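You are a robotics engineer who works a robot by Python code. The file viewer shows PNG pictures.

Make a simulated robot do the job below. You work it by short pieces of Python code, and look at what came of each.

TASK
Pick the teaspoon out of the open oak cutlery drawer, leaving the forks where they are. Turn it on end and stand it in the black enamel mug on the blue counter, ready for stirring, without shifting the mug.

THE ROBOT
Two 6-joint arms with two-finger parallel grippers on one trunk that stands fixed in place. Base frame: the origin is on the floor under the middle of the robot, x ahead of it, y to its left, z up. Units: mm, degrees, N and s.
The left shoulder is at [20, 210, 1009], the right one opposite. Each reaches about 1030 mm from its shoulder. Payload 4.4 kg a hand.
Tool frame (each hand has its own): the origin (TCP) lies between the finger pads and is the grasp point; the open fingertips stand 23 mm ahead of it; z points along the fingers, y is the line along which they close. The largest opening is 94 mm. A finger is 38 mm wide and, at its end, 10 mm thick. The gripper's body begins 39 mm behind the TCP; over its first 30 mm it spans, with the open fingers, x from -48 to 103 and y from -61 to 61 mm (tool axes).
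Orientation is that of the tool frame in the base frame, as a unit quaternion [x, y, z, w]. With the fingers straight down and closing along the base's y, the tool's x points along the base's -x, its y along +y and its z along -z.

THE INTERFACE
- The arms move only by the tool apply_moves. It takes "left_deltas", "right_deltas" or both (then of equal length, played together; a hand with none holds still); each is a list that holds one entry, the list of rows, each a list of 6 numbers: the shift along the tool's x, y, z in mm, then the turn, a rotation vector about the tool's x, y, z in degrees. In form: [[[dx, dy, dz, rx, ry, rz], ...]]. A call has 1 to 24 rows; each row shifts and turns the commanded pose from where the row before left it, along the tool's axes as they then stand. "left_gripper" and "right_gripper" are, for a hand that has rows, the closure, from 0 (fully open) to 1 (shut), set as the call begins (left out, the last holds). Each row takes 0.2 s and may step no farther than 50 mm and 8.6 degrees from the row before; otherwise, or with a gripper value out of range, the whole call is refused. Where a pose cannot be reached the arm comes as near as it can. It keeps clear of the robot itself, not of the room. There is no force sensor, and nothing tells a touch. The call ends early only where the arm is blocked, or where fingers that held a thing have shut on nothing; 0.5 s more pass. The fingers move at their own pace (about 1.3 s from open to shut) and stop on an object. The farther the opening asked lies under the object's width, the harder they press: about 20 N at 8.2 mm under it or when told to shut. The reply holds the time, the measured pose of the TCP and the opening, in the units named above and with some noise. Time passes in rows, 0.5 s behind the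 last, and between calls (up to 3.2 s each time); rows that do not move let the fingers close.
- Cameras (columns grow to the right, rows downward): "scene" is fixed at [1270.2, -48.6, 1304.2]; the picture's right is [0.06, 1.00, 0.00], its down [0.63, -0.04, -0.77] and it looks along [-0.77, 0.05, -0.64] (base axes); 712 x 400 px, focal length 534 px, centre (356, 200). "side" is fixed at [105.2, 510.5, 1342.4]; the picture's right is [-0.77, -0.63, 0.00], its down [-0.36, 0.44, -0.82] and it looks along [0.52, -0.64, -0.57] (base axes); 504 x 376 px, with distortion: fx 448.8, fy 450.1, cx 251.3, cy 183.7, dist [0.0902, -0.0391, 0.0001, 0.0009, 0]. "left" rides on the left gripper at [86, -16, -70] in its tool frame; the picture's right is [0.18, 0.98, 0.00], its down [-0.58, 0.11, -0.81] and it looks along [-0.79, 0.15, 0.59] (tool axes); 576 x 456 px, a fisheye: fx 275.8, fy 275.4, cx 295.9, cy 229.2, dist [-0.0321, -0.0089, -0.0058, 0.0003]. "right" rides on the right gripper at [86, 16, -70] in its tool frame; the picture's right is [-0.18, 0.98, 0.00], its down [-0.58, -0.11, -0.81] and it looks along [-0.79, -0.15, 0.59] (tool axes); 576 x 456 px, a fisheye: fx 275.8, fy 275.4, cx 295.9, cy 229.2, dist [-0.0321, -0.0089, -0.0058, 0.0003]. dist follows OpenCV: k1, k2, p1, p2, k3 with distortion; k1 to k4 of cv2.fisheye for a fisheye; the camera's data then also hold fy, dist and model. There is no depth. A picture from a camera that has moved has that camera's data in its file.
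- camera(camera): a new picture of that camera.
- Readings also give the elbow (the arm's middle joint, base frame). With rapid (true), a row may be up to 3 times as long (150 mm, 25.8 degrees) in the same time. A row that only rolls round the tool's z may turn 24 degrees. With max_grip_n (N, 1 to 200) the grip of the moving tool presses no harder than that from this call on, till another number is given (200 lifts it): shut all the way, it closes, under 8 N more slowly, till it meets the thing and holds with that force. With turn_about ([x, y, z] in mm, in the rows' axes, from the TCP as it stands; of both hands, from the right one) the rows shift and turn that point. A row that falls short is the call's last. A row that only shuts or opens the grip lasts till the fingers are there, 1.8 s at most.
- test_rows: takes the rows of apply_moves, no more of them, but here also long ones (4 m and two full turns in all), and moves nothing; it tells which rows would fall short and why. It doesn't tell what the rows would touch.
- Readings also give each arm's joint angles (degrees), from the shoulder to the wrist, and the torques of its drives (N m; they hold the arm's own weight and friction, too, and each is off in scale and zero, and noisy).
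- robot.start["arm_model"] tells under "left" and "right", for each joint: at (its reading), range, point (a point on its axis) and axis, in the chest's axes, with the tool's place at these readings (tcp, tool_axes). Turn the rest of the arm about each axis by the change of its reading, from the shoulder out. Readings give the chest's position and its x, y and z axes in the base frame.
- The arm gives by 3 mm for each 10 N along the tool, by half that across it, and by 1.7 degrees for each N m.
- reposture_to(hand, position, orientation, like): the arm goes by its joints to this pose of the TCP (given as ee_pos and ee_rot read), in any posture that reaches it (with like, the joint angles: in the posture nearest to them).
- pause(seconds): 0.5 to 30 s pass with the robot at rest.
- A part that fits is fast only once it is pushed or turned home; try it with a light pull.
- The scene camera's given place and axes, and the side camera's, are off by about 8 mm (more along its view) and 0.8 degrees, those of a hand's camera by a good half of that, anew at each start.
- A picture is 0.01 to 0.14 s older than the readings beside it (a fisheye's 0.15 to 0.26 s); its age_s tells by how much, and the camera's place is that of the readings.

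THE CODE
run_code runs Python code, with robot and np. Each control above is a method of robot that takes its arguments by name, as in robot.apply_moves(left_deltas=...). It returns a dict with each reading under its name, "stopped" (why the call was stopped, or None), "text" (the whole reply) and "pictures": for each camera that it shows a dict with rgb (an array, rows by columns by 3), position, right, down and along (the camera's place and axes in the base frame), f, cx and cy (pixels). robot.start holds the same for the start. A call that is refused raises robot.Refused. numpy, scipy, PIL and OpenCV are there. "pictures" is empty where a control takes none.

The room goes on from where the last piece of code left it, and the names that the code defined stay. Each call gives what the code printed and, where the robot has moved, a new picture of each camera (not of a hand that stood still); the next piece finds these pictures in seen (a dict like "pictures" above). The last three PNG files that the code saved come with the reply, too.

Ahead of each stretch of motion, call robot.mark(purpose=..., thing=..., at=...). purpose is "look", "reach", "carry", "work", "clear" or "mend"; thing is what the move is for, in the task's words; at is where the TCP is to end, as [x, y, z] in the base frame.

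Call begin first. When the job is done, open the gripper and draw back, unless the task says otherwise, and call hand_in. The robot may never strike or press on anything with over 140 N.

Request:
begin()

```text
The code runs in /workdir/runs/start0.
t: 0.0
left_ee_pos: [688.4, 229.2, 1018.9]
left_ee_rot: [0.0, 1.0, 0.0, 0.0]
left_grip_width: 93.9
left_joint angles: [-9.5, 38.7, 0.0, 86.5, -22.9, 60.3, 21.9]
left_joint torques: [-11.03, -32.52, -1.71, -8.3, -0.79, -0.47, 0.17]
left_elbow: [337.3, 273.2, 1344.1]
right_ee_pos: [605.8, -265.0, 1033.9]
right_ee_rot: [-0.001, 1.0, 0.0, 0.0]
right_grip_width: 94.0
right_joint angles: [-8.1, 27.7, 0.0, 102.5, -24.4, 55.2, 23.1]
right_joint torques: [-10.27, -23.85, -0.41, -10.22, -0.93, -0.18, 0.05]
right_elbow: [268.6, -311.1, 1390.7]
chest position: [0.7, 0.8, 1009.2]
chest axes: [[1.0, 0.0, 0.0], [0.0, 1.0, 0.0], [0.0, 0.0, 1.0]]
at 0 s; pictures: scene, right, left, side
```

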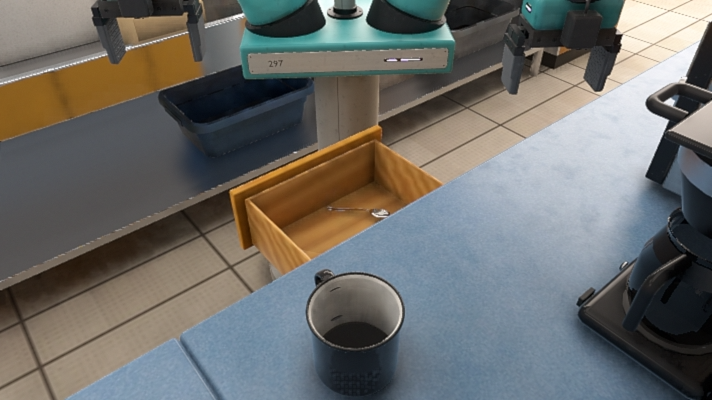

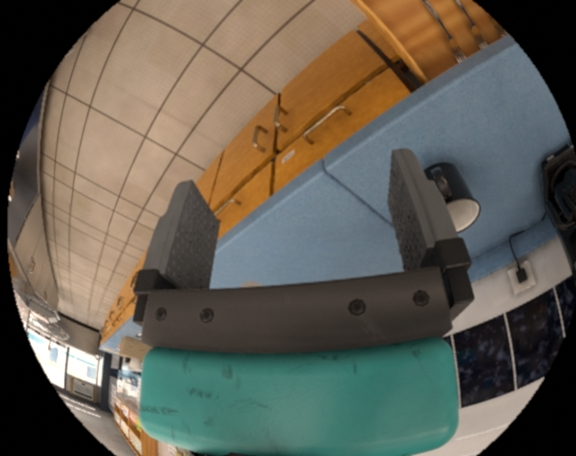

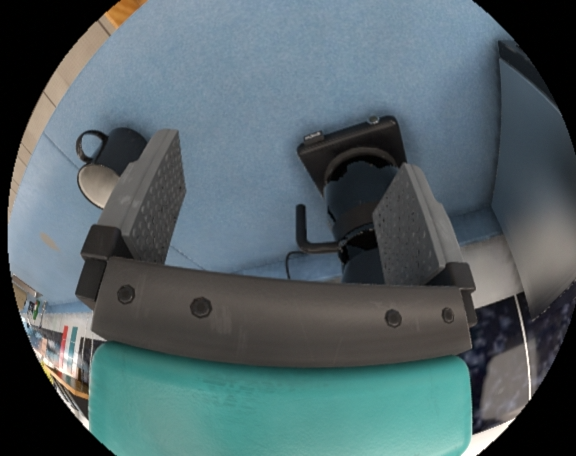

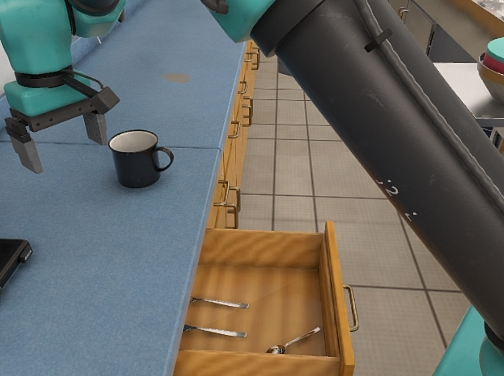

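```python
from PIL import Image
import cv2, json
S=robot.start
print(S.keys())
print(S['arm_model'])
for k,p in S['pictures'].items():
    print(k,{a:b for a,b in p.items() if a!='rgb'})
def up(p,name,box=None,s=3):
    im=Image.fromarray(np.asarray(p['rgb']).astype(np.uint8))
    if box: im=im.crop(box)
    im=im.resize((int(im.width*s),int(im.height*s)),Image.BICUBIC)
    im.save(name)
P=S['pictures']
up(P['scene'],'a.png',(210,110,460,400),4)
up(P['side'],'b.png',(160,200,380,376),5)
up(P['right'],'c.png',(330,0,576,250),4)
```

```text
dict_keys(['stopped', 'text', 't', 'left_ee_pos', 'left_ee_rot', 'left_grip_width', 'left_joint angles', 'left_joint torques', 'left_elbow', 'right_ee_pos', 'right_ee_rot', 'right_grip_width', 'right_joint angles', 'right_joint torques', 'right_elbow', 'chest position', 'chest axes', 'pictures', 'arm_model'])
{'left': {'at': [-9.55, 38.7, 0.0, 86.47, -22.86, 60.32, 21.91], 'range': [[-129.0, 129.0], [-84.0, 118.0], [0.0, 0.0], [2.0, 147.0], [-164.0, 164.0], [-115.0, 115.0], [-172.0, 172.0]], 'point': [[20.0, 148.4, -167.7], [20.0, 209.6, 0.0], [106.5, 233.5, 107.8], [339.9, 275.4, 337.1], [458.7, 244.7, 311.4], [688.2, 228.4, 186.7], [688.2, 228.4, 116.7]], 'axis': [[0.0, 0.3429, 0.9394], [0.1658, 0.9264, -0.3382], [0.0, 0.0, 0.0], [0.1658, 0.9264, -0.3382], [-0.8061, 0.3249, 0.4946], [0.3735, 0.9276, -0.0005], [-0.0003, 0.0007, 1.0]], 'slides': [False, False, False, False, False, False, False], 'tcp': [688.2, 228.3, 9.7], 'tool_axes': [[-1.0, 0.0004, -0.0003], [0.0004, 1.0, -0.0007], [0.0003, -0.0007, -1.0]]}, 'right': {'at': [-8.07, 27.74, 0.0, 102.55, -24.37, 55.2, 23.08], 'range': [[-129.0, 129.0], [-84.0, 118.0], [0.0, 0.0], [2.0, 147.0], [-164.0, 164.0], [-115.0, 115.0], [-172.0, 172.0]], 'point': [[20.0, -148.4, -167.7], [20.0,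 -209.6, 0.0], [84.6, -243.6, 119.8], [271.4, -311.5, 383.1], [387.2, -280.5, 346.1], [605.1, -264.3, 202.3], [605.1, -264.2, 132.3]], 'axis': [[0.0, 0.3429, -0.9394], [-0.1405, 0.9301, 0.3395], [0.0, 0.0, 0.0], [-0.1405, 0.9301, 0.3395], [0.7553, 0.3224, -0.5706], [-0.3921, 0.9199, 0.0007], [-0.0001, 0.0007, -1.0]], 'slides': [False, False, False, False, False, False, False], 'tcp': [605.1, -264.2, 25.3], 'tool_axes': [[-1.0, -0.0002, 0.0001], [-0.0002, 1.0, 0.0007], [-0.0001, 0.0007, -1.0]]}}
scene {'position': array([1270.2,  -48.6, 1304.2]), 'right': array([0.0585, 0.9983, 0.    ]), 'down': array([ 0.6345, -0.0372, -0.772 ]), 'along': array([-0.7707,  0.0452, -0.6356]), 'f': 533.5, 'cx': 356.0, 'cy': 200.0, 'age_s': 0.061}
right {'position': array([ 518.5, -248.5, 1105. ]), 'right': array([ 1.836e-01,  9.829e-01, -9.000e-04]), 'down': array([ 0.5819, -0.108 ,  0.8061]), 'along': array([ 0.7922, -0.1486, -0.5919]), 'f': 275.8, 'cx': 295.9, 'cy': 229.2, 'fy': 275.4, 'dist': array([-0.0321, -0.0089, -0.0058,  0.0003]), 'model': 'fisheye', 'age_s': 0.216}
left {'position': array([ 603.1,  213.2, 1088.5]), 'right': array([-0.1841,  0.9829, -0.0013]), 'down': array([0.581 , 0.1098, 0.8064]), 'along': array([ 0.7928,  0.1478, -0.5914]), 'f': 275.8, 'cx': 295.9, 'cy': 229.2, 'fy': 275.4, 'dist': array([-0.0321, -0.0089, -0.0058,  0.0003]), 'model': 'fisheye', 'age_s': 0.251}
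side {'position': array([ 105.2,  510.5, 1342.4]), 'right': array([-0.7726, -0.6349,  0.    ]), 'down': array([-0.3595,  0.4374, -0.8243]), 'along': array([ 0.5234, -0.6368, -0.5661]), 'f': 448.8, 'cx': 251.3, 'cy': 183.7, 'fy': 450.1, 'dist': array([ 0.0902, -0.0391,  0.0001,  0.0009,  0.    ]), 'model': 'radial', 'age_s': 0.07}
at 0 s; pictures: a.png, b.png, c.png
```

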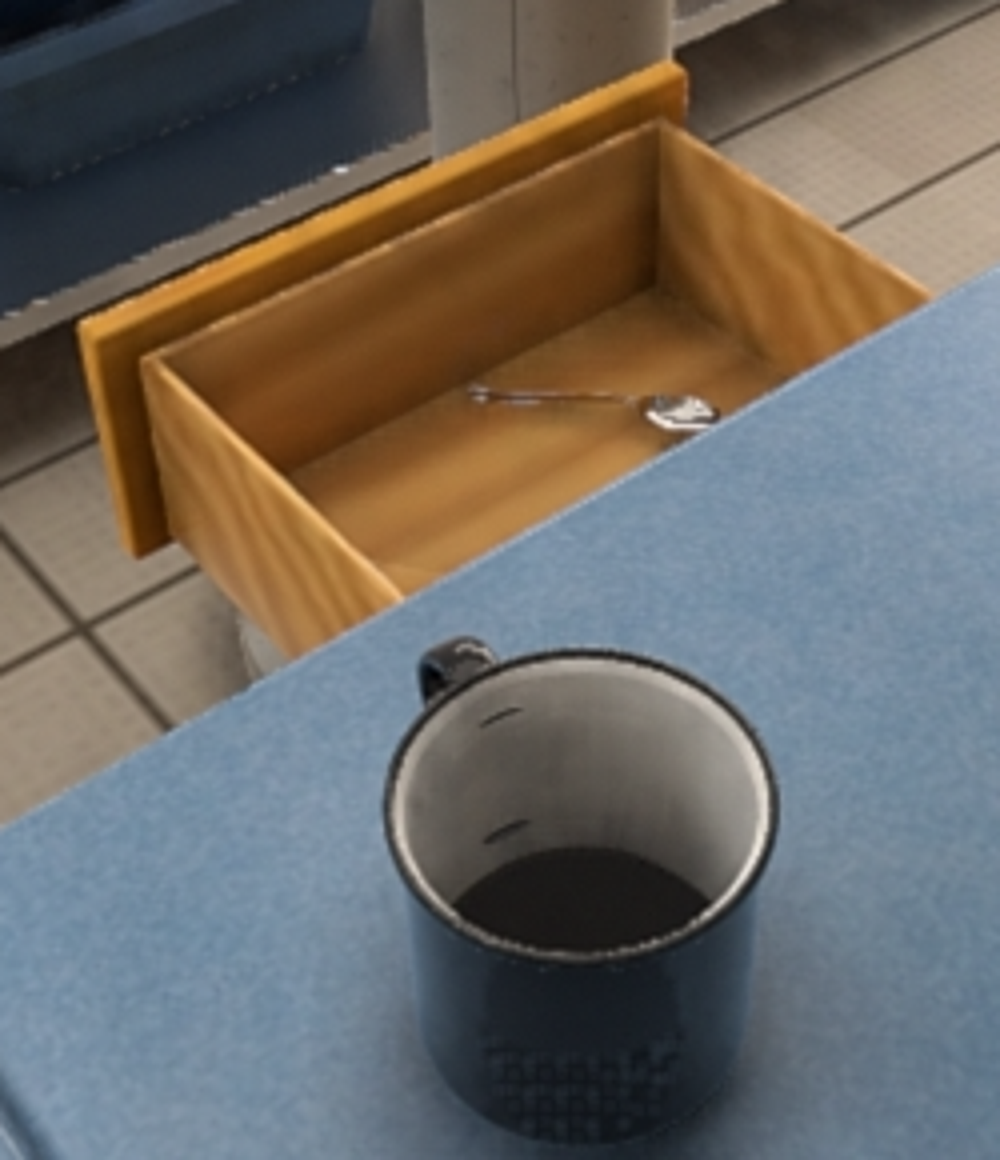

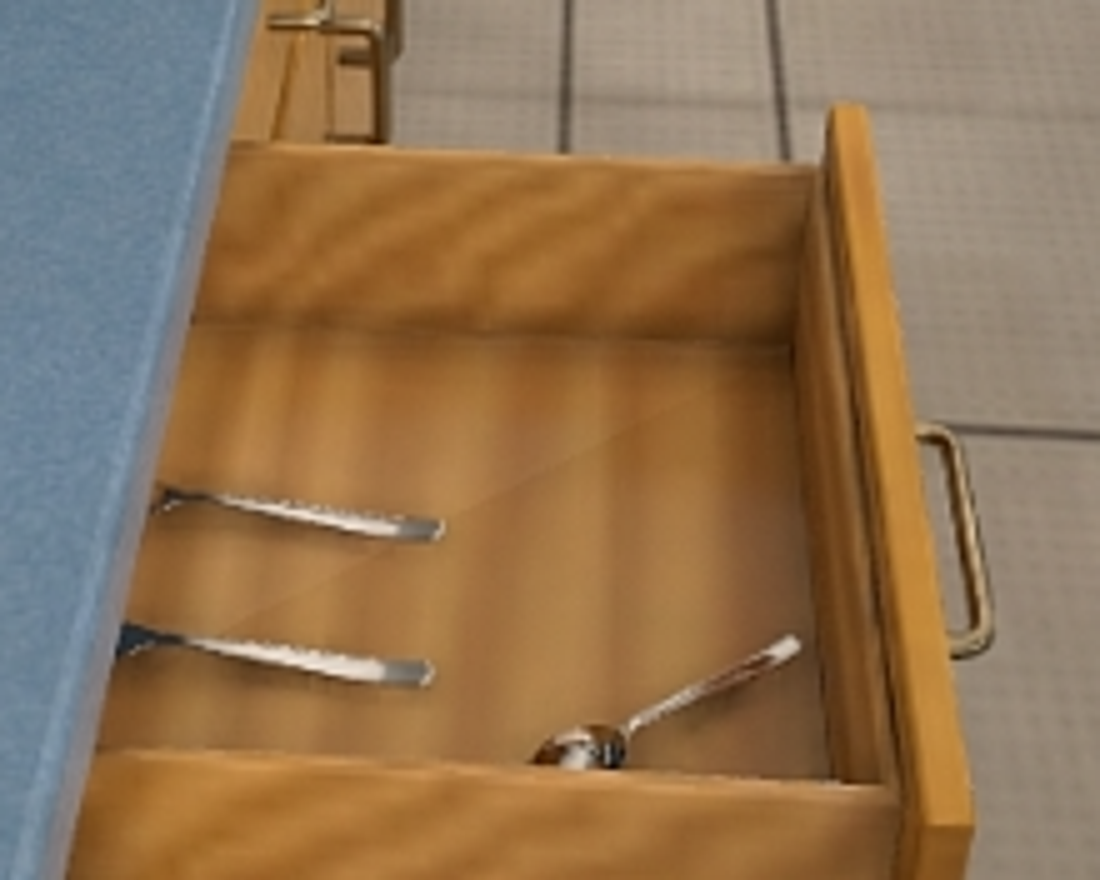

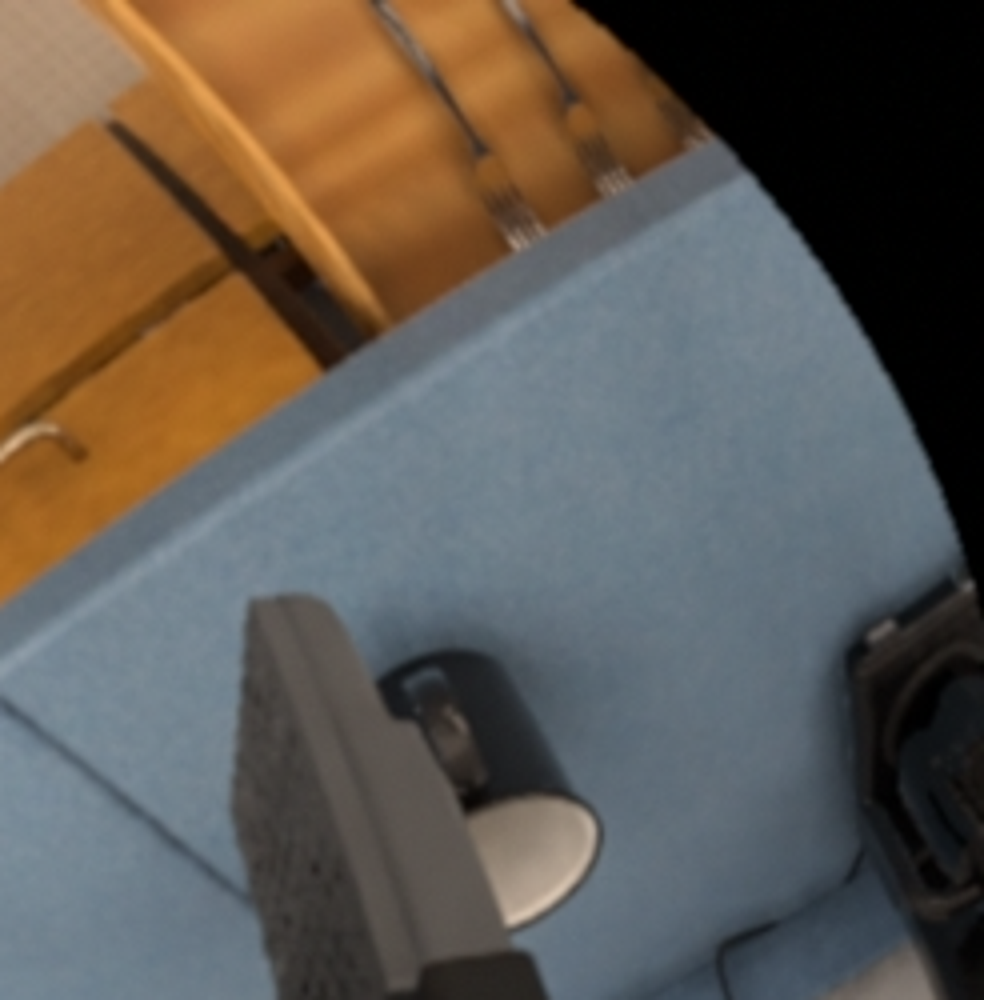

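```python
from scipy.spatial.transform import Rotation as R, Slerp
from scipy.optimize import least_squares
def K(p): return np.array([[p['f'],0,p['cx']],[0,p.get('fy',p['f']),p['cy']],[0,0,1.]])
def axes(p): return np.array([p['right'],p['down'],p['along']],float).T
def ray(p,uv):
    uv=np.array(uv,float).reshape(1,1,2)
    m=p.get('model')
    if m=='fisheye':
        x=(uv[0,0,0]-p['cx'])/p['f']; y=(uv[0,0,1]-p['cy'])/p['fy']; rd=np.hypot(x,y); k=p['dist']; th=rd
        for _ in range(30):
            g=th*(1+k[0]*th**2+k[1]*th**4+k[2]*th**6+k[3]*th**8)-rd
            dg=1+3*k[0]*th**2+5*k[1]*th**4+7*k[2]*th**6+9*k[3]*th**8
            th-=g/dg
        d=np.array([np.sin(th)*x/rd,np.sin(th)*y/rd,np.cos(th)])
    else:
        if m=='radial': n=cv2.undistortPoints(uv,K(p),np.array(p['dist'],float))[0,0]
        else: n=(uv[0,0]-[p['cx'],p['cy']])/p['f']
        d=np.array([n[0],n[1],1.])
    d=axes(p)@d
    return np.array(p['position'],float),d/np.linalg.norm(d)
def proj(p,X):
    X=np.atleast_2d(np.array(X,float)); c=(X-p['position'])@axes(p)
    m=p.get('model')
    if m=='fisheye':
        r=np.hypot(c[:,0],c[:,1]); th=np.arctan2(r,c[:,2]); k=p['dist']
        td=th*(1+k[0]*th**2+k[1]*th**4+k[2]*th**6+k[3]*th**8)
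        return np.c_[p['cx']+p['f']*td*c[:,0]/r,p['cy']+p['fy']*td*c[:,1]/r]
    if m=='radial':
        return cv2.projectPoints(c,np.zeros(3),np.zeros(3),K(p),np.array(p['dist'],float))[0][:,0]
    return np.c_[p['cx']+p['f']*c[:,0]/c[:,2],p['cy']+p['f']*c[:,1]/c[:,2]]
def tri(*obs):
    A=np.zeros((3,3));b=np.zeros(3);rs=[ray(p,uv) for p,uv in obs]
    for o,d in rs:
        M=np.eye(3)-np.outer(d,d);A+=M;b+=M@o
    X=np.linalg.solve(A,b)
    return X.round(1),[round(float(np.linalg.norm(np.cross(X-o,d))),1) for o,d in rs]
def onz(p,uv,z):
    o,d=ray(p,uv);return (o+d*(z-o[2])/d[2]).round(1)
sc=lambda u,v:(P['scene'],(210+u/4,110+v/4))
sd=lambda u,v:(P['side'],(160+u/5,200+v/5))
pairs={'in_y+ top':(sc(662,122),sd(893,790)),'in_y- top':(sc(160,358),sd(812,172)),
'panel y- out':(sc(78,322),sd(865,105)),'panel y- in':(sc(95,335),sd(833,105)),
'panel y+ out':(sc(672,62),sd(972,826)),'panel y+ in':(sc(688,73),sd(920,826)),
'tip':(sc(470,393),sd(799,641)),'neck':(sc(640,402),sd(625,728))}
for k,v in pairs.items(): print(k,tri(*v))
up(P['side'],'b.png',(90,110,240,230),7)
up(P['left'],'c.png',(50,100,200,230),6)
up(P['scene'],'a.png',(315,190,405,230),12)
```

```text
in_y+ top (array([289.4,  52.3, 661.6]), [0.7, 0.7])
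in_y- top (array([ 478.7, -202.6,  661.3]), [1.2, 1.2])
panel y- out (array([ 474.2, -238.5,  680.8]), [1.6, 1.6])
panel y- in (array([ 485.3, -229. ,  681.3]), [1.9, 1.9])
panel y+ out (array([258.3,  60. , 680.5]), [0.6, 0.6])
panel y+ in (array([270.9,  68.9, 680. ]), [2.0, 2.0])
tip (array([384.2, -57.6, 552.3]), [1.3, 1.3])
neck (array([411.1,  32. , 565. ]), [0.5, 0.5])
at 0 s; pictures: b.png, c.png, a.png
```

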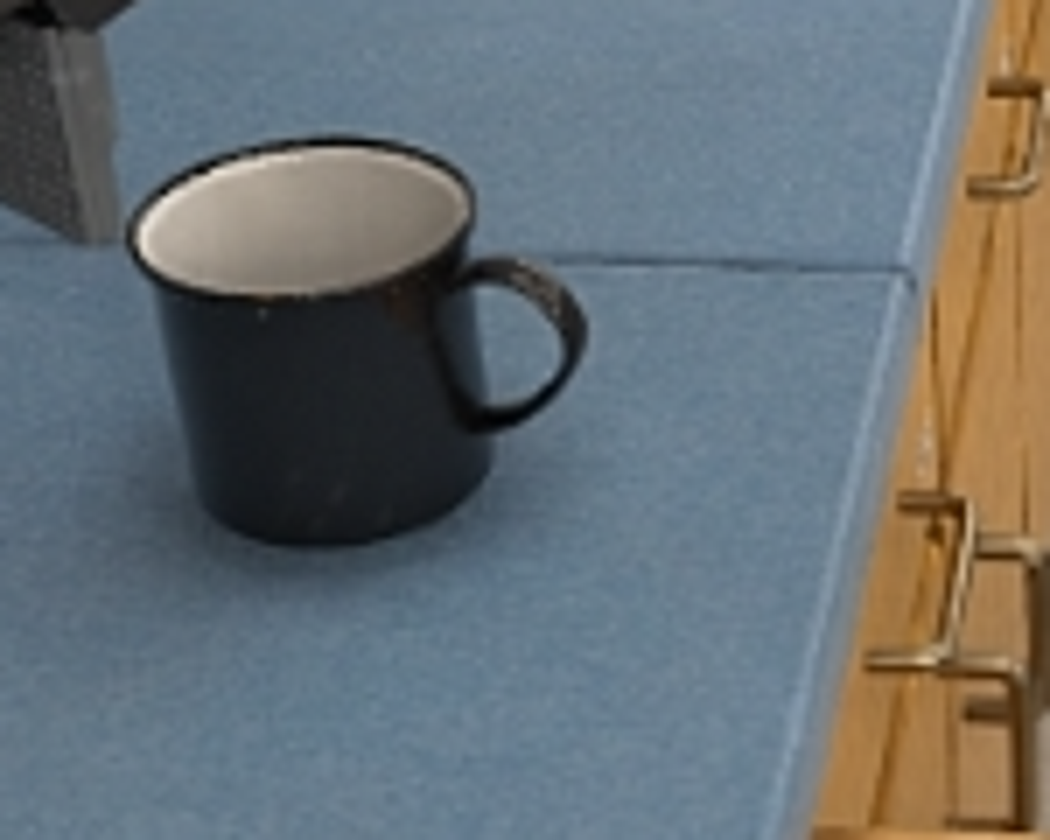

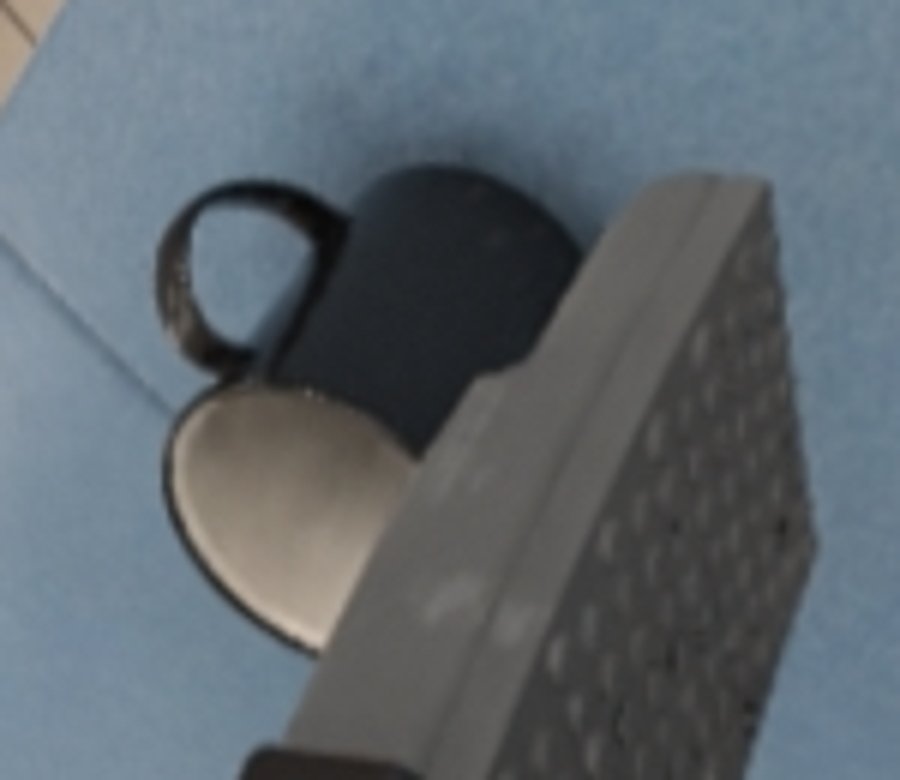

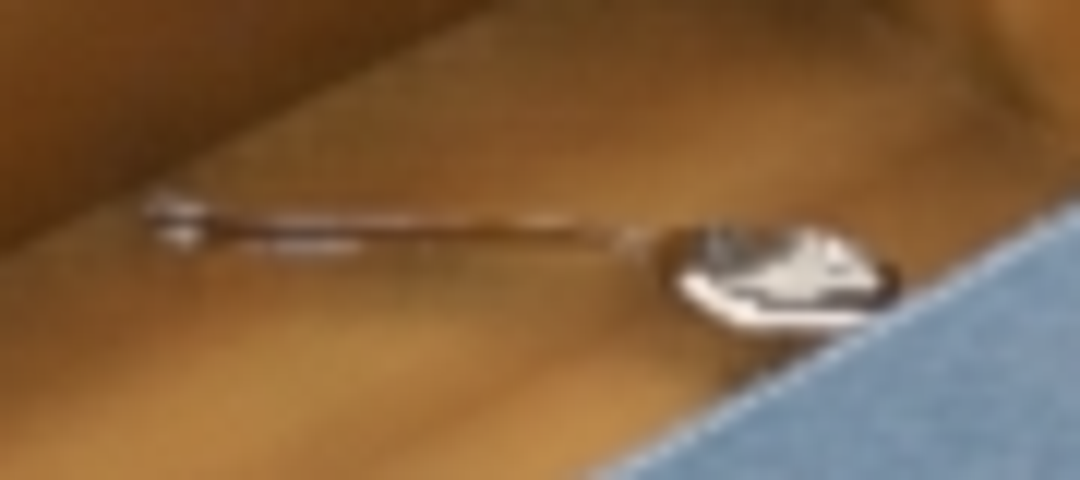

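```python
sd2=lambda u,v:(P['side'],(90+u/7,110+v/7))
lf=lambda u,v:(P['left'],(50+u/6,100+v/6))
rt=lambda u,v:(P['right'],(330+u/4,0+v/4))
# outer rim silhouettes
rim=[sc(384,810),sc(779,800),sc(582,648),sc(582,965),sc(440,700),sc(722,698),sc(440,918),sc(722,918),
     sd2(126,240),sd2(477,205),sd2(325,135),sd2(285,305),sd2(200,162),sd2(430,155),sd2(165,288)]
def res(x,obs):
    out=[]
    for p,uv in obs:
        o,d=ray(p,uv);X=o+d*(x[2]-o[2])/d[2];out.append(np.hypot(*(X[:2]-x[:2]))-x[3])
    return out
r=least_squares(res,[850,-30,860,45],args=(rim,));print(r.x,np.round(r.fun,1))
rim2=rim+[lf(163,470),lf(195,565),lf(260,630),lf(200,395),lf(300,388),lf(380,420),rt(603,835),rt(560,792),rt(560,905),rt(500,795)]
r=least_squares(res,[850,-30,860,45],args=(rim2,));print(r.x,np.round(r.fun,1))
# counter seam corner
print('seam',tri((P['scene'],(178,338)),sd2(905,270),(P['right'],(323,164))))
print('seam',tri((P['scene'],(178,338)),sd2(905,270)))
for z in [750,760,770]:
    print(z,[onz(*o,z) for o in [sc(0,828),sc(1000,265),(P['scene'],(700,43)),sd(20,880),sd(240,0),sd2(905,270)]], onz(*sd2(330,547),z), onz(*sc(582,1143),z))
# drawer floor corners
for nm,o,top in [('y+',sc(657,288),[289.4,52.3]),('y-',sd(793,345),[478.7,-202.6])]:
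    oo,d=ray(*o); t=np.dot(np.array(top)-oo[:2],d[:2])/np.dot(d[:2],d[:2]); print(nm,oo+t*d)
sc3=lambda u,v:(P['scene'],(315+u/12,190+v/12))
for z in [550,555,560]:
    print(z,[onz(*o,z) for o in [sc3(145,212),sc3(660,250),sc3(902,285),sd(799,641),sd(625,728),sd(445,530),sd(433,673),sd(160,497),sd(120,638)]])
print([onz(*o,661) for o in [sc(930,297),sc(400,597),sd(230,145),sd(95,750)]])
```

```text
[892.46845088 -24.05624745 835.0030624   55.55651356] [ 2.  -4.   1.2 -1.9  1.6 -2.7  0.5 -3.8  3.  -2.5  1.5  1.9  2.7 -3.2
  3.8]
[894.22882163 -27.79538889 836.56705317  55.8384689 ] [-2.1 -0.8  1.4 -3.2 -1.1 -0.  -3.  -2.4  5.  -3.7 -5.7  8.3 -1.7 -9.1
  9.   7.3 10.2  9.4  3.7 -2.2 -4.4 -6.6 -5.1 -2.6 -0.5]
seam (array([ 841.2, -255.1,  729.3]), [2.6, 4.6, 5.3])
seam (array([ 842.5, -251.2,  732.6]), [1.0, 1.0])
750 [array([ 824.3, -211.2,  750. ]), array([544.3, 174. , 750. ]), array([ 22.2, 901.1, 750. ]), array([443.1, 295.2, 750. ]), array([686.6, -45.9, 750. ]), array([ 821.2, -228.1,  750. ])] [843.3  23.7 750. ] [945.7 -30.1 750. ]
760 [array([ 832.4, -208.3,  760. ]), array([557.4, 170. , 760. ]), array([ 44.7, 883.9, 760. ]), array([437.4, 298.8, 760. ]), array([676.8, -36.6, 760. ]), array([ 809.1, -215.6,  760. ])] [830.9  31.9 760. ] [951.6 -30.5 760. ]
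770 [array([ 840.4, -205.3,  770. ]), array([570.5, 165.9, 770. ]), array([ 67.2, 866.8, 770. ]), array([431.6, 302.5, 770. ]), array([667. , -27.2, 770. ]), array([ 797. , -203.1,  770. ])] [818.4  40.2 770. ] [957.5 -30.8 770. ]
y+ [289.31510332  51.4678257  547.46472682]
y- [ 479.1364402  -202.37106534  549.94308183]
550 [array([378.3, -59.6, 550. ]), array([394.4,  33.2, 550. ]), array([406.6,  75.9, 550. ]), array([385.3, -57.7, 550. ]), array([417.2,  23.3, 550. ]), array([537.6,  -7.4, 550. ]), array([494.,  53., 550.]), array([649.2,  59.7, 550. ]), array([607.7, 123.3, 550. ])]
555 [array([384.2, -59.5, 555. ]), array([400.2,  32.7, 555. ]), array([412.3,  75. , 555. ]), array([383.6, -54.2, 555. ]), array([415.2,  26.4, 555. ]), array([534.8,  -4.1, 555. ]), array([491.6,  55.9, 555. ]), array([645.7,  62.5, 555. ]), array([604.5, 125.8, 555. ])]
560 [array([390.1, -59.5, 560. ]), array([406. ,  32.1, 560. ]), array([418. ,  74.2, 560. ]), array([381.8, -50.6, 560. ]), array([413.2,  29.4, 560. ]), array([532.1,  -0.9, 560. ]), array([489.1,  58.8, 560. ]), array([642.3,  65.4, 560. ]), array([601.3, 128.2, 560. ])]
[array([451.6, 169.9, 661. ]), array([641.3, -88.7, 661. ]), array([698.6, -44.8, 661. ]), array([510.3, 214.7, 661. ])]
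at 0 s; pictures: none, as the robot has not moved
```

```python
up(P['side'],'a.png',(0,30,140,190),7)
up(P['scene'],'b.png',(480,0,640,110),7)
up(P['scene'],'c.png',(75,0,235,80),7)
```

```text
at 0 s; pictures: a.png, b.png, c.png
```

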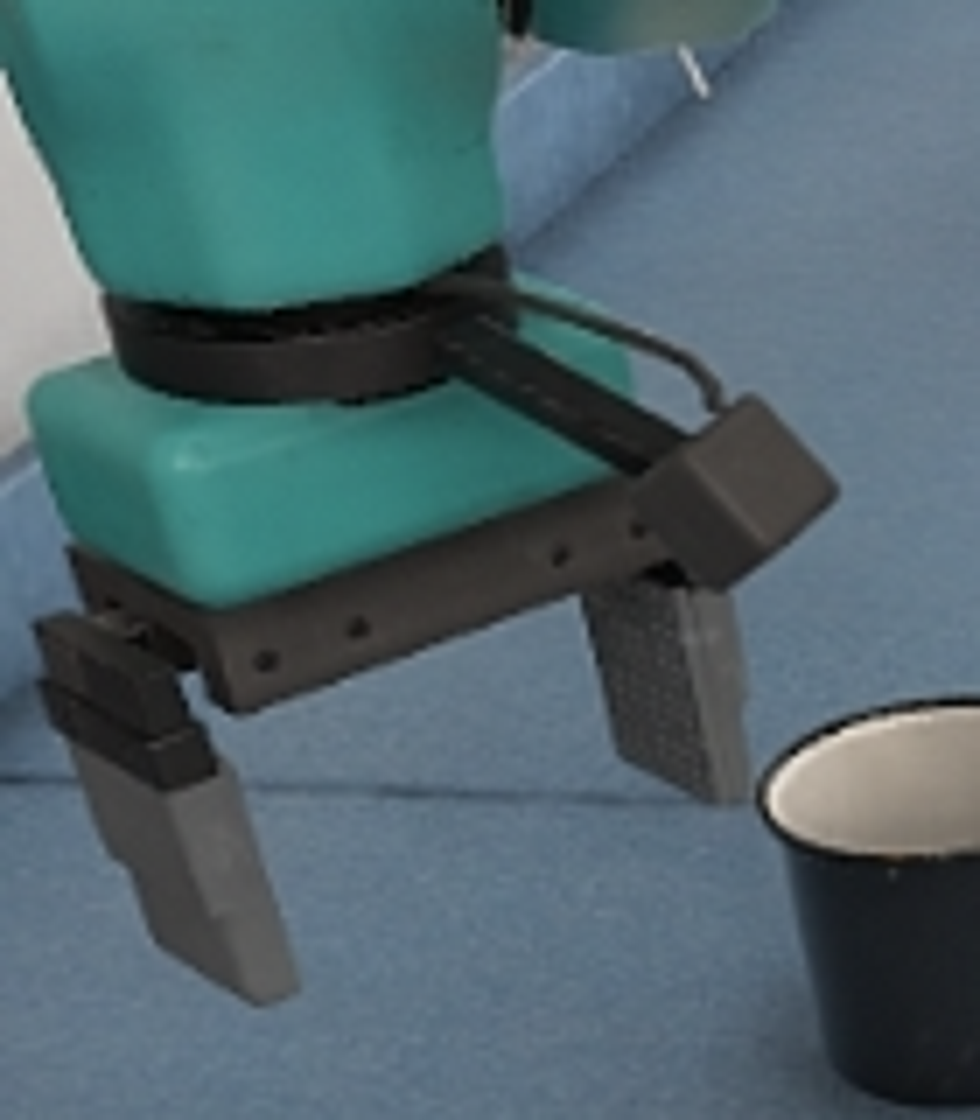

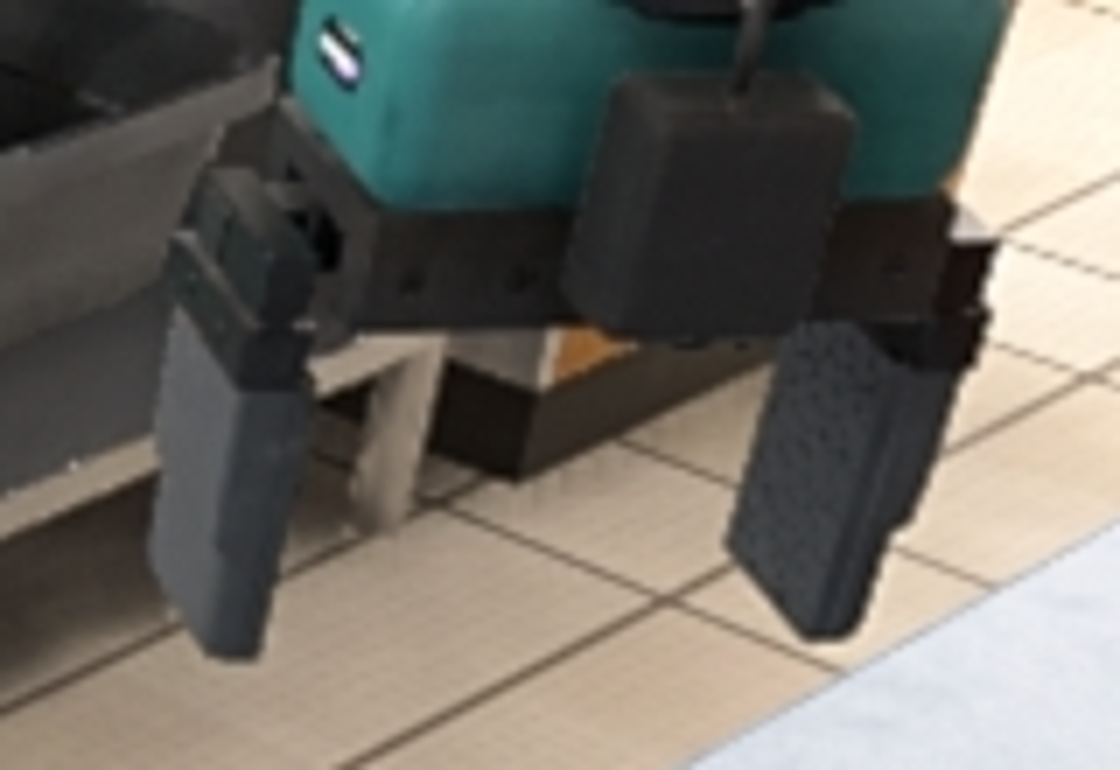

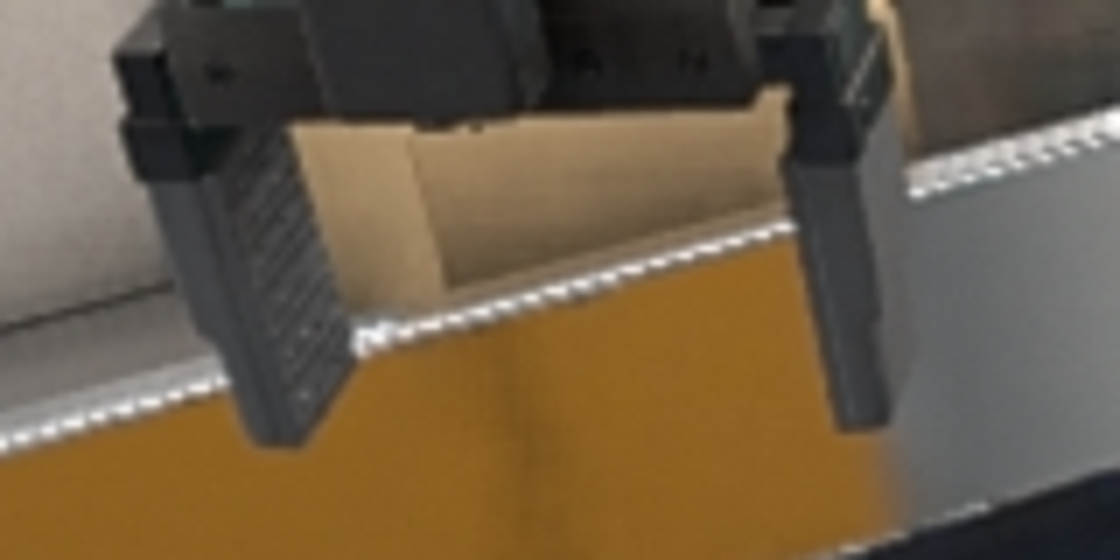

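```python
def pose(S,h): return np.array(S[h+'_ee_pos'],float),R.from_quat(S[h+'_ee_rot'])
pl,Rl=pose(S,'left');pr,Rr=pose(S,'right')
TL=lambda *v:pl+Rl.apply(v);TR=lambda *v:pr+Rr.apply(v)
c1=lambda u,v:('scene',(480+u/7,v/7));c2=lambda u,v:('scene',(75+u/7,v/7));c3=lambda u,v:('side',(u/7,30+v/7))
known=[(c1(208,658),TL(-19,-57,23)),(c1(258,658),TL(-19,-47,23)),(c1(805,640),TL(-19,47,23)),(c1(855,638),TL(-19,57,23)),(c1(726,545),TL(19,47,23)),
(c2(255,447),TR(-19,-57,23)),(c2(303,447),TR(-19,-47,23)),(c2(358,360),TR(19,-47,23)),(c2(838,432),TR(-19,47,23)),(c2(888,428),TR(-19,57,23)),
(c3(258,1005),TL(19,57,23)),(c3(300,988),TL(19,47,23)),(c3(155,940),TL(-19,57,23)),(c3(705,803),TL(19,-47,23)),(c3(750,797),TL(19,-57,23)),(c3(618,757),TL(-19,-47,23))]
for (c,uv),X in known: print(c,np.round(proj(P[c],X)[0]-uv,1))
for h,T in (('left',TL),('right',TR)):
    print(h,proj(P[h],[T(19,-47,23),T(-19,-47,23),T(19,47,23),T(-19,47,23)]).round(1))
up(P['left'],'a.png',(70,100,490,330),3)
up(P['right'],'b.png',(100,120,520,350),3)
```

```text
scene [ 2.7 -0.2]
scene [ 3.7 -0.4]
scene [ 2.2 -0. ]
scene [3.1 0. ]
scene [ 1.2 -0.8]
scene [-2.3 -1.2]
scene [-1.  -1.4]
scene [-0.7 -1.6]
scene [-1.9 -1.2]
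scene [-1.  -0.9]
side [ 3.4 -0.9]
side [ 4.2 -1.5]
side [ 3.6 -0.9]
side [ 3.6 -0.4]
side [ 2.6 -2. ]
side [ 1.3 -1.5]
left [[192.9 133.6]
 [198.4 194.9]
 [404.5 165.6]
 [374.  216.2]]
right [[189.4 166.9]
 [219.3 216.5]
 [396.9 135.6]
 [391.9 195.7]]
at 0 s; pictures: a.png, b.png
```

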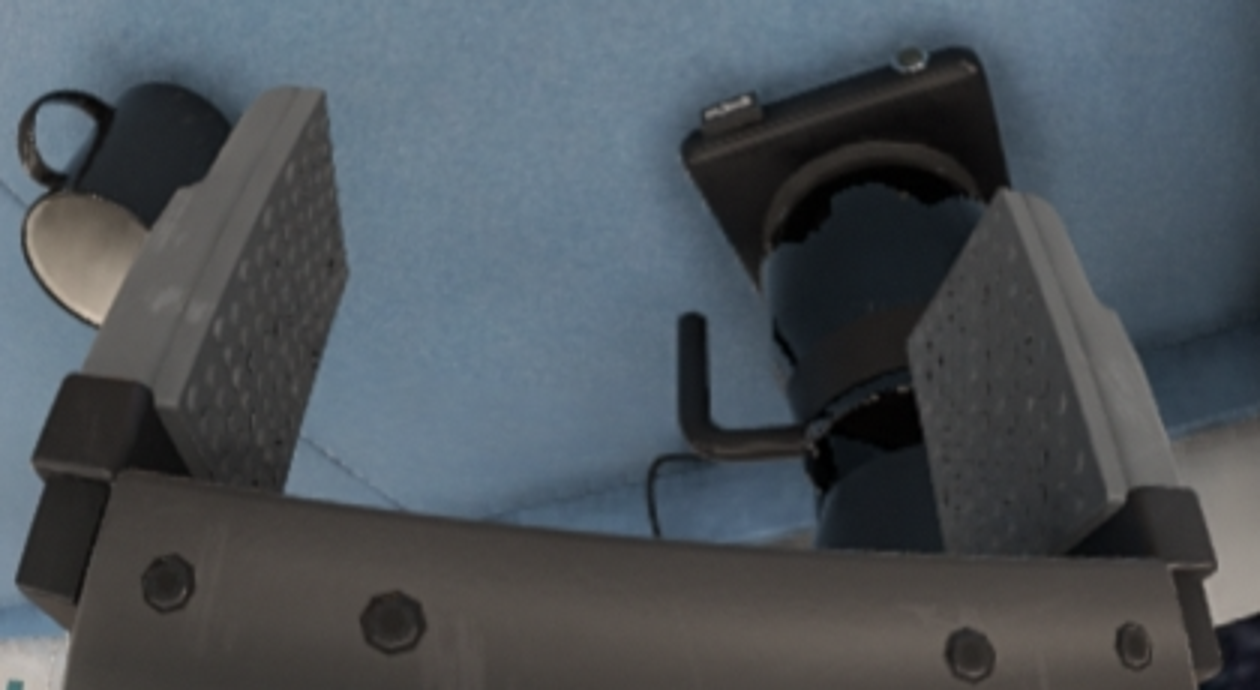

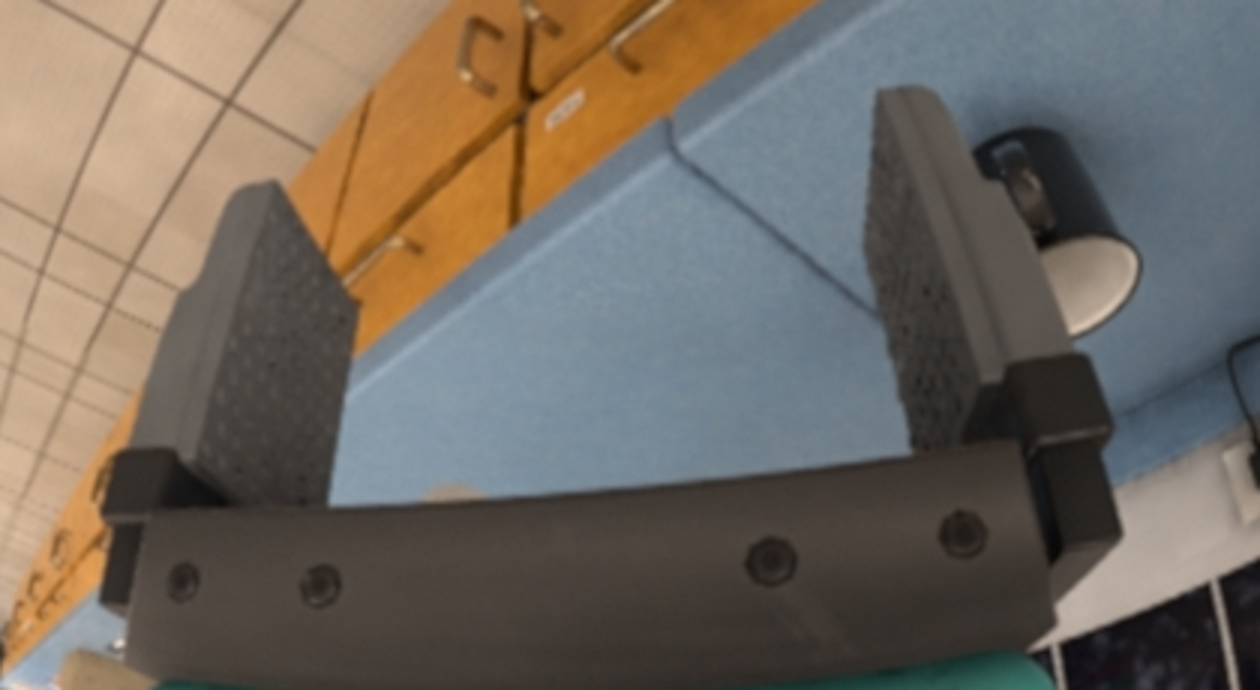

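```python
def corr(p,d):
    q=dict(p);A=axes(p);q['position']=np.array(p['position'],float)+A@d[:3]
    A2=A@R.from_rotvec(np.radians(d[3:6])).as_matrix();q['right'],q['down'],q['along']=A2.T;return q
cl=lambda u,v:('left',(70+u/3,100+v/3));cr=lambda u,v:('right',(100+u/3,120+v/3))
known2=known+[(cl(325,90),TL(19,-47,23)),(cl(348,272),TL(-19,-47,23)),(cl(1000,188),TL(19,47,23)),(cl(908,342),TL(-19,47,23)),
(cr(277,180),TR(19,-47,23)),(cr(360,303),TR(-19,-47,23)),(cr(877,90),TR(19,47,23)),(cr(864,245),TR(-19,47,23))]
names=['scene','side','left','right']
nm=lambda o:([k for k in names if P[k] is o[0]][0],o[1])
free=[[nm(o) for o in v] for k,v in pairs.items()]+[[('scene',(178,338)),nm(sd2(905,270)),cr(672,148)],[nm(sd2(252,297)),nm(lf(310,393))]]
X0=[tri(*[(P[c],uv) for c,uv in f])[0] for f in free]
rimo=[nm(o) for o in rim2]
edge=[nm(o) for o in [sc(0,828),sc(1000,265),(P['scene'],(700,43)),sd(30,880),sd(240,0),sd2(965,0),rt(0,668),rt(745,178),lf(0,125),lf(65,0)]]
def ba(x,show=False):
    C={k:corr(P[k],x[6*i:6*i+6]) for i,k in enumerate(names)}
    out={}
    out['prior']=np.concatenate([x[6*i:6*i+6]/(np.array([8,8,14,.8,.8,.8])*(1 if i<2 else .6)) for i in range(4)])
    out['known']=np.concatenate([(proj(C[c],X)[0]-uv)/(1 if c in('scene','side') else 2) for (c,uv),X in known2])
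    xs,y1,y2,zs,xr,yr,zp=x[24:31]
    g=[]
    for T,obs in ((TL,[cl(167,582),cl(393,622),cl(969,653),cl(1133,645)]),(TR,[cr(182,580),cr(320,583),cr(771,560),cr(962,533)]),(TL,[c3(638,528),c3(560,553),c3(358,627),c3(265,660)])):
        g+=list(zip(obs,[T(xs,y,zs) for y in(-y1,-y2,y2,y1)]))
    g+=[(cl(118,472),TL(xr,-yr,-39)),(cl(1170,562),TL(xr,yr,-39)),(cr(155,512),TR(xr,-yr,-39)),(cr(1020,440),TR(xr,yr,-39)),(c3(238,715),TL(xr,yr,-39)),
        (cl(175,408),TL(19,-47,zp)),(cl(1110,500),TL(19,47,zp)),(cr(197,485),TR(19,-47,zp)),(cr(980,385),TR(19,47,zp))]
    out['grip']=np.concatenate([(proj(C[c],X)[0]-uv)/1.5 for (c,uv),X in g])
    m=x[31:35];t=np.linspace(0,2*np.pi,720);circ=np.c_[m[0]+m[3]*np.cos(t),m[1]+m[3]*np.sin(t),m[2]+0*t]
    out['rim']=np.array(res(m,[(C[c],uv) for c,uv in rimo]))/1.5
    e=x[35:38];ee=[]
    for c,uv in edge:
        o,d=ray(C[c],uv);n=np.array([np.cos(e[0]),np.sin(e[0]),0]);dd=np.array([-n[1],n[0],0]);X=n*e[1]+[0,0,e[2]]
        N=np.cross(dd,X-o);N/=np.linalg.norm(N);ee.append(N@d*C[c]['f'])
    out['edge']=np.array(ee)/1.5
    Xs=x[38:].reshape(-1,3)
    out['free']=np.concatenate([(proj(C[c],X)[0]-uv) for f,X in zip(free,Xs) for c,uv in f])
    if show:
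        for k,v in out.items(): print(k,np.round(v,1))
    return np.concatenate(list(out.values()))
x0=np.r_[np.zeros(24),22,45,28,-48,22,53,-28,893,-25,835,55,0.638,525,730,np.ravel(X0)]
r=least_squares(ba,x0,loss='soft_l1',x_scale='jac');ba(r.x,True)
np.set_printoptions(suppress=True,precision=2,linewidth=150)
print(r.x[:24].reshape(4,6));print(r.x[24:31],r.x[31:35],r.x[35:38]);print(r.x[38:].reshape(-1,3))
D={k:r.x[6*i:6*i+6].copy() for i,k in enumerate(names)}
```

```text
prior [ 0.4  0.2 -0.4  0.1 -0.3  0.1 -0.1 -0.2  0.5  0.1  0.2 -0.   0.7  0.1
  0.9  0.7  0.2  0.4 -0.1 -0.8 -0.8  0.2  0.5  0.6]
known [ 0.5  0.1  1.5 -0.1 -0.5  0.2  0.4  0.2 -1.2 -0.5 -0.3  0.1  0.8 -0.1
  1.1 -0.2 -0.9 -0.  -0.2  0.3 -0.1  0.5  0.8 -0.1 -0.1  0.4  1.1  0.6
  0.2 -1.  -1.4 -0.5  0.2 -0.4  0.4  1.7 -0.2 -0.7 -0.7  0.8  0.3 -0.7
  0.8  1.8 -0.4 -0.6 -0.5  1.4]
grip [-0.   0.1 -0.1 -0.1  0.2 -0.1  0.4 -0.3  0.4  0.2  0.5  0.3 -0.  -0.
  0.1 -0.1 -0.6  0.  -0.4  0.3 -0.2  0.2  0.3  0.1 -0.2  0.  -0.5 -0.3
 -1.   0.2 -0.4  0.2 -0.2  0.2 -0.1  0.6  0.   0.2 -0.5 -5.5  0.3 -0.1]
rim [-0.4 -0.4  0.2 -0.3 -0.8 -0.7 -0.3 -0.3 -0.5  0.5  1.3  0.8  0.3 -0.3
  0.6 -0.4  0.2  0.3  0.1 -0.3  0.3 -0.3 -0.4  0.5  1.1]
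edge [ 0.1  0.3 -0.5  0.   0.5 -0.1 -0.3  0.2 -0.8  0.3]
free [ -0.3  -0.2  -0.2   0.1   0.    0.    0.   -0.    0.2   0.2   0.2  -0.2
   0.3   0.2   0.3  -0.3  -0.2  -0.2  -0.2   0.1   0.4   0.3   0.3  -0.2
  -0.1  -0.   -0.    0.   -0.6  -0.3  -0.5   0.3  -0.5  -0.2  -0.2   0.7
   0.4   0.1   1.6 -13.6   0.8  -0.1]
[[ 3.57  1.21 -6.    0.06 -0.23  0.05]
 [-0.61 -1.36  6.3   0.08  0.18 -0.03]
 [ 3.26  0.59  7.17  0.32  0.12  0.21]
 [-0.29 -4.01 -6.7   0.08  0.26  0.29]]
[ 26.29  38.71  21.2  -47.69  25.17  46.86 -28.72] [893.68 -26.23 835.44  55.56] [  0.63 531.24 734.39]
[[ 291.16   50.01  664.5 ]
 [ 479.25 -205.17  662.9 ]
 [ 474.69 -241.2   682.52]
 [ 485.77 -231.73  682.94]
 [ 260.16   57.82  683.53]
 [ 272.83   67.07  682.76]
 [ 385.57  -60.35  554.57]
 [ 412.61   29.2   567.4 ]
 [ 842.57 -254.64  730.91]
 [ 741.63   87.62  942.17]]
at 0 s; pictures: none, as the robot has not moved
```

```python
free=free[:-1];x0=r.x[:-3];r=least_squares(ba,x0,loss='soft_l1',x_scale='jac')
D={k:r.x[6*i:6*i+6].copy() for i,k in enumerate(names)};BA=r.x.copy()
print(r.x[:24].reshape(4,6));print(r.x[31:38]);print(r.x[38:].reshape(-1,3))
C0={k:corr(P[k],D[k]) for k in names}
def ontool(c,uv,ax,val,p=pl,Rm=Rl):
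    o,d=ray(C0[c],uv);o=Rm.inv().apply(o-p);d=Rm.inv().apply(d);return (o+d*(val-o[ax])/d[ax]).round(1)
print('box',[ontool(*c1(*uv),0,-48) for uv in [(660,125),(855,120),(615,335),(805,325)]])
print('cam',[ontool(*c3(*uv),1,-17) for uv in [(630,500),(750,395),(840,485),(725,590)]])
print('flange',[ontool(*c3(*uv),2,-100) for uv in [(108,320),(515,280),(300,350)]])
AM=S['arm_model'];chest=np.array([0,0,1009.])
def fk(h,q,pts=False):
    m=AM[h];Rm=R.identity();t=np.zeros(3);ps=[]
    for i in range(7):
        a=np.array(m['axis'][i]);p=np.array(m['point'][i]);ps.append(Rm.apply(p)+t+chest)
        if np.linalg.norm(a)<.5: continue
        Ri=R.from_rotvec(a/np.linalg.norm(a)*np.radians(q[i]-m['at'][i]))
        t=t+Rm.apply(p-Ri.apply(p));Rm=Rm*Ri
    out=Rm.apply(m['tcp'])+t+chest,Rm*R.from_matrix(np.array(m['tool_axes']).T)
    return (out,np.array(ps)) if pts else out
def ik(h,p,Rm,q0):
    def f(q):
        a,b=fk(h,q);return np.r_[a-p,200*(b*Rm.inv()).as_rotvec(),1e-3*(q-q0)]
    s=least_squares(f,np.array(q0,float));return s.x,np.linalg.norm(s.fun[:6])
def frame(x,z):
    z=np.array(z,float);z/=np.linalg.norm(z);x=np.array(x,float);x-=z*(x@z);x/=np.linalg.norm(x);return R.from_matrix(np.c_[x,np.cross(z,x),z])
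az=lambda a:np.array([np.cos(np.radians(a)),np.sin(np.radians(a)),0]);Z=np.array([0,0,1.])
def tilt(a,t): return frame(-az(a),az(a)*np.sin(np.radians(t))-Z*np.cos(np.radians(t)))
q=np.array(S['left_joint angles'])
for p,Rm in [([405,5,760],frame(az(73),-Z)),([405,5,577],frame(az(73),-Z)),([450,0,800],frame(az(73),-Z)),([740,-70,930],frame(-Z,az(-65)))]:
    q,e=ik('left',np.array(p),Rm,q);print(p,q,round(e,2),fk('left',q,True)[1][[3,5]].round().tolist())
q=np.array(S['right_joint angles'])
for p,Rm in [([735,-72,1000],tilt(25,35)),([890,-30,980],tilt(25,35)),([890,-30,875],tilt(25,35)),([890,-30,980],tilt(25,30)),([890,-30,980],tilt(25,45))]:
    q,e=ik('right',np.array(p),Rm,q);print(p,q,round(e,2),fk('right',q,True)[1][[3,5]].round().tolist())
```

```text
[[ 3.49  0.97 -6.07  0.04 -0.23  0.05]
 [-1.13 -1.36  6.82  0.08  0.2  -0.04]
 [ 3.25  0.66  7.12  0.36  0.11  0.2 ]
 [-0.26 -3.97 -6.76  0.09  0.26  0.29]]
[893.66 -26.23 835.41  55.58   0.63 531.44 734.4 ]
[[ 291.56   50.05  664.52]
 [ 479.54 -205.09  662.94]
 [ 474.98 -241.11  682.56]
 [ 486.05 -231.64  682.98]
 [ 260.58   57.86  683.55]
 [ 273.24   67.11  682.78]
 [ 385.91  -60.3   554.61]
 [ 412.94   29.22  567.45]
 [ 842.6  -254.65  730.88]]
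box [array([-48. , -16. , -80.1]), array([-48. ,  13.8, -80.2]), array([-48. , -14.5, -47.1]), array([-48. ,  15.4, -47.9])]
cam [array([ 65.3, -17. , -72.4]), array([ 111.5,  -17. , -105.4]), array([133.4, -17. , -95. ]), array([ 90.9, -17. , -62. ])]
flange [array([ -15.7,   30.4, -100. ]), array([  20.2,  -29.6, -100. ]), array([  22.8,   15.6, -100. ])]
[405, 5, 760] [ -20.7    53.13   -0.    140.15 -106.96   19.6    22.86] 0.0 [[393.0, 162.0, 1290.0], [405.0, 5.0, 937.0]]
[405, 5, 577] [  -8.01   76.97   -0.    127.24 -135.16   28.8    40.45] 0.0 [[480.0, 171.0, 1093.0], [405.0, 5.0, 754.0]]
[450, 0, 800] [-25.95  49.25  -0.   134.06 -72.77  18.83  -7.75] 0.0 [[363.0, 147.0, 1324.0], [450.0, -0.0, 977.0]]
[740, -70, 930] [-10.56  60.12  -0.    99.72 -60.52 -60.75   9.63] 0.0 [[439.0, 204.0, 1221.0], [665.0, 90.0, 930.0]]
[735, -72, 1000] [-15.76  40.23  -0.   102.71 -56.73  13.31  38.19] 0.0 [[341.0, -238.0, 1351.0], [643.0, -115.0, 1145.0]]
[890, -30, 980] [-16.95  62.86  -0.    55.05 -20.98  34.44   0.77] 0.0 [[436.0, -151.0, 1219.0], [798.0, -73.0, 1125.0]]
[890, -30, 875] [-14.27  68.43  -0.    59.37 -25.72  24.46   4.53] 0.0 [[456.0, -151.0, 1173.0], [798.0, -73.0, 1020.0]]
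[890, -30, 980] [-17.3   65.18  -0.    48.73 -19.49  43.3   -0.95] 0.0 [[442.0, -141.0, 1203.0], [810.0, -67.0, 1133.0]]
[890, -30, 980] [-15.99  59.64  -0.    65.77 -28.1   17.27   7.78] 0.0 [[428.0, -169.0, 1238.0], [777.0, -83.0, 1105.0]]
at 0 s; pictures: none, as the robot has not moved
```

```python
CMD={h:pose(S,h) for h in('left','right')}
LAST=S
def ease(n,a=.25):
    t=(np.arange(n)+.5)/n;v=np.minimum(1,np.minimum(t,1-t)/a);return np.cumsum(v)/v.sum()
def bez(ps,t):
    ps=[np.array(p,float) for p in ps]
    while len(ps)>1: ps=[a*(1-t)+b*t for a,b in zip(ps[:-1],ps[1:])]
    return ps[0]
def path(h,p1,R1,n,via=(),a=.25):
    p0,R0=CMD[h];R1=R0 if R1 is None else R1;rv=(R0.inv()*R1).as_rotvec()
    return [(bez([p0,*via,p1],t),R0*R.from_rotvec(rv*t)) for t in ease(n,a)]
def rows(h,ps):
    p0,R0=CMD[h];out=[]
    for p,Rm in ps:
        out.append([float(v) for v in np.r_[R0.inv().apply(p-p0),np.degrees((R0.inv()*Rm).as_rotvec())]]);p0,R0=p,Rm
    return out
def check(h,ps,q=None,every=2):
    rw=np.array(rows(h,ps));print('max step',np.linalg.norm(rw[:,:3],axis=1).max().round(1),np.linalg.norm(rw[:,3:],axis=1).max().round(1))
    q=np.array(LAST[h+'_joint angles']) if q is None else q
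    for i,(p,Rm) in enumerate(ps):
        q,e=ik(h,p,Rm,q)
        if i%every==every-1: print(p.round(),q.round(),round(e,1))
def go(left=None,right=None,**kw):
    global LAST
    a={}
    for h,ps in(('left',left),('right',right)):
        if ps is not None: a[h+'_deltas']=[rows(h,ps)]
    LAST=robot.apply_moves(**a,**kw)
    for h,ps in(('left',left),('right',right)):
        if ps is not None: CMD[h]=ps[-1]
    print(LAST['text']);return LAST
ps=path('left',[408,3,735],frame(az(73),-Z),18,via=[[430,20,960]],a=.2)
check('left',ps)
print(robot.test_rows(left_deltas=[rows('left',ps)])['text'])
```

```text
max step 41.2 7.4
[ 669.  213. 1014.] [-11.  37.  -0.  91. -23.  58.  20.] 0.0
[614. 169. 997.] [-15.  34.  -0. 103. -25.  51.  16.] 0.0
[558. 123. 970.] [-20.  33.  -0. 115. -28.  43.  11.] 0.0
[510.  85. 937.] [-24.  34.  -0. 124. -32.  36.   7.] 0.0
[471.  53. 898.] [-27.  37.  -0. 131. -40.  28.   4.] 0.0
[441.  29. 852.] [-28.  41.  -0. 136. -57.  21.   9.] 0.0
[420.  13. 800.] [-24.  48.  -0. 140. -87.  18.  21.] 0.0
[410.   5. 752.] [ -20.   54.   -0.  139. -108.   20.   27.] 0.0
[408.   3. 735.] [ -19.   57.   -0.  138. -113.   21.   27.] 0.0
every row is in reach
at 0 s; pictures: scene, side
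```

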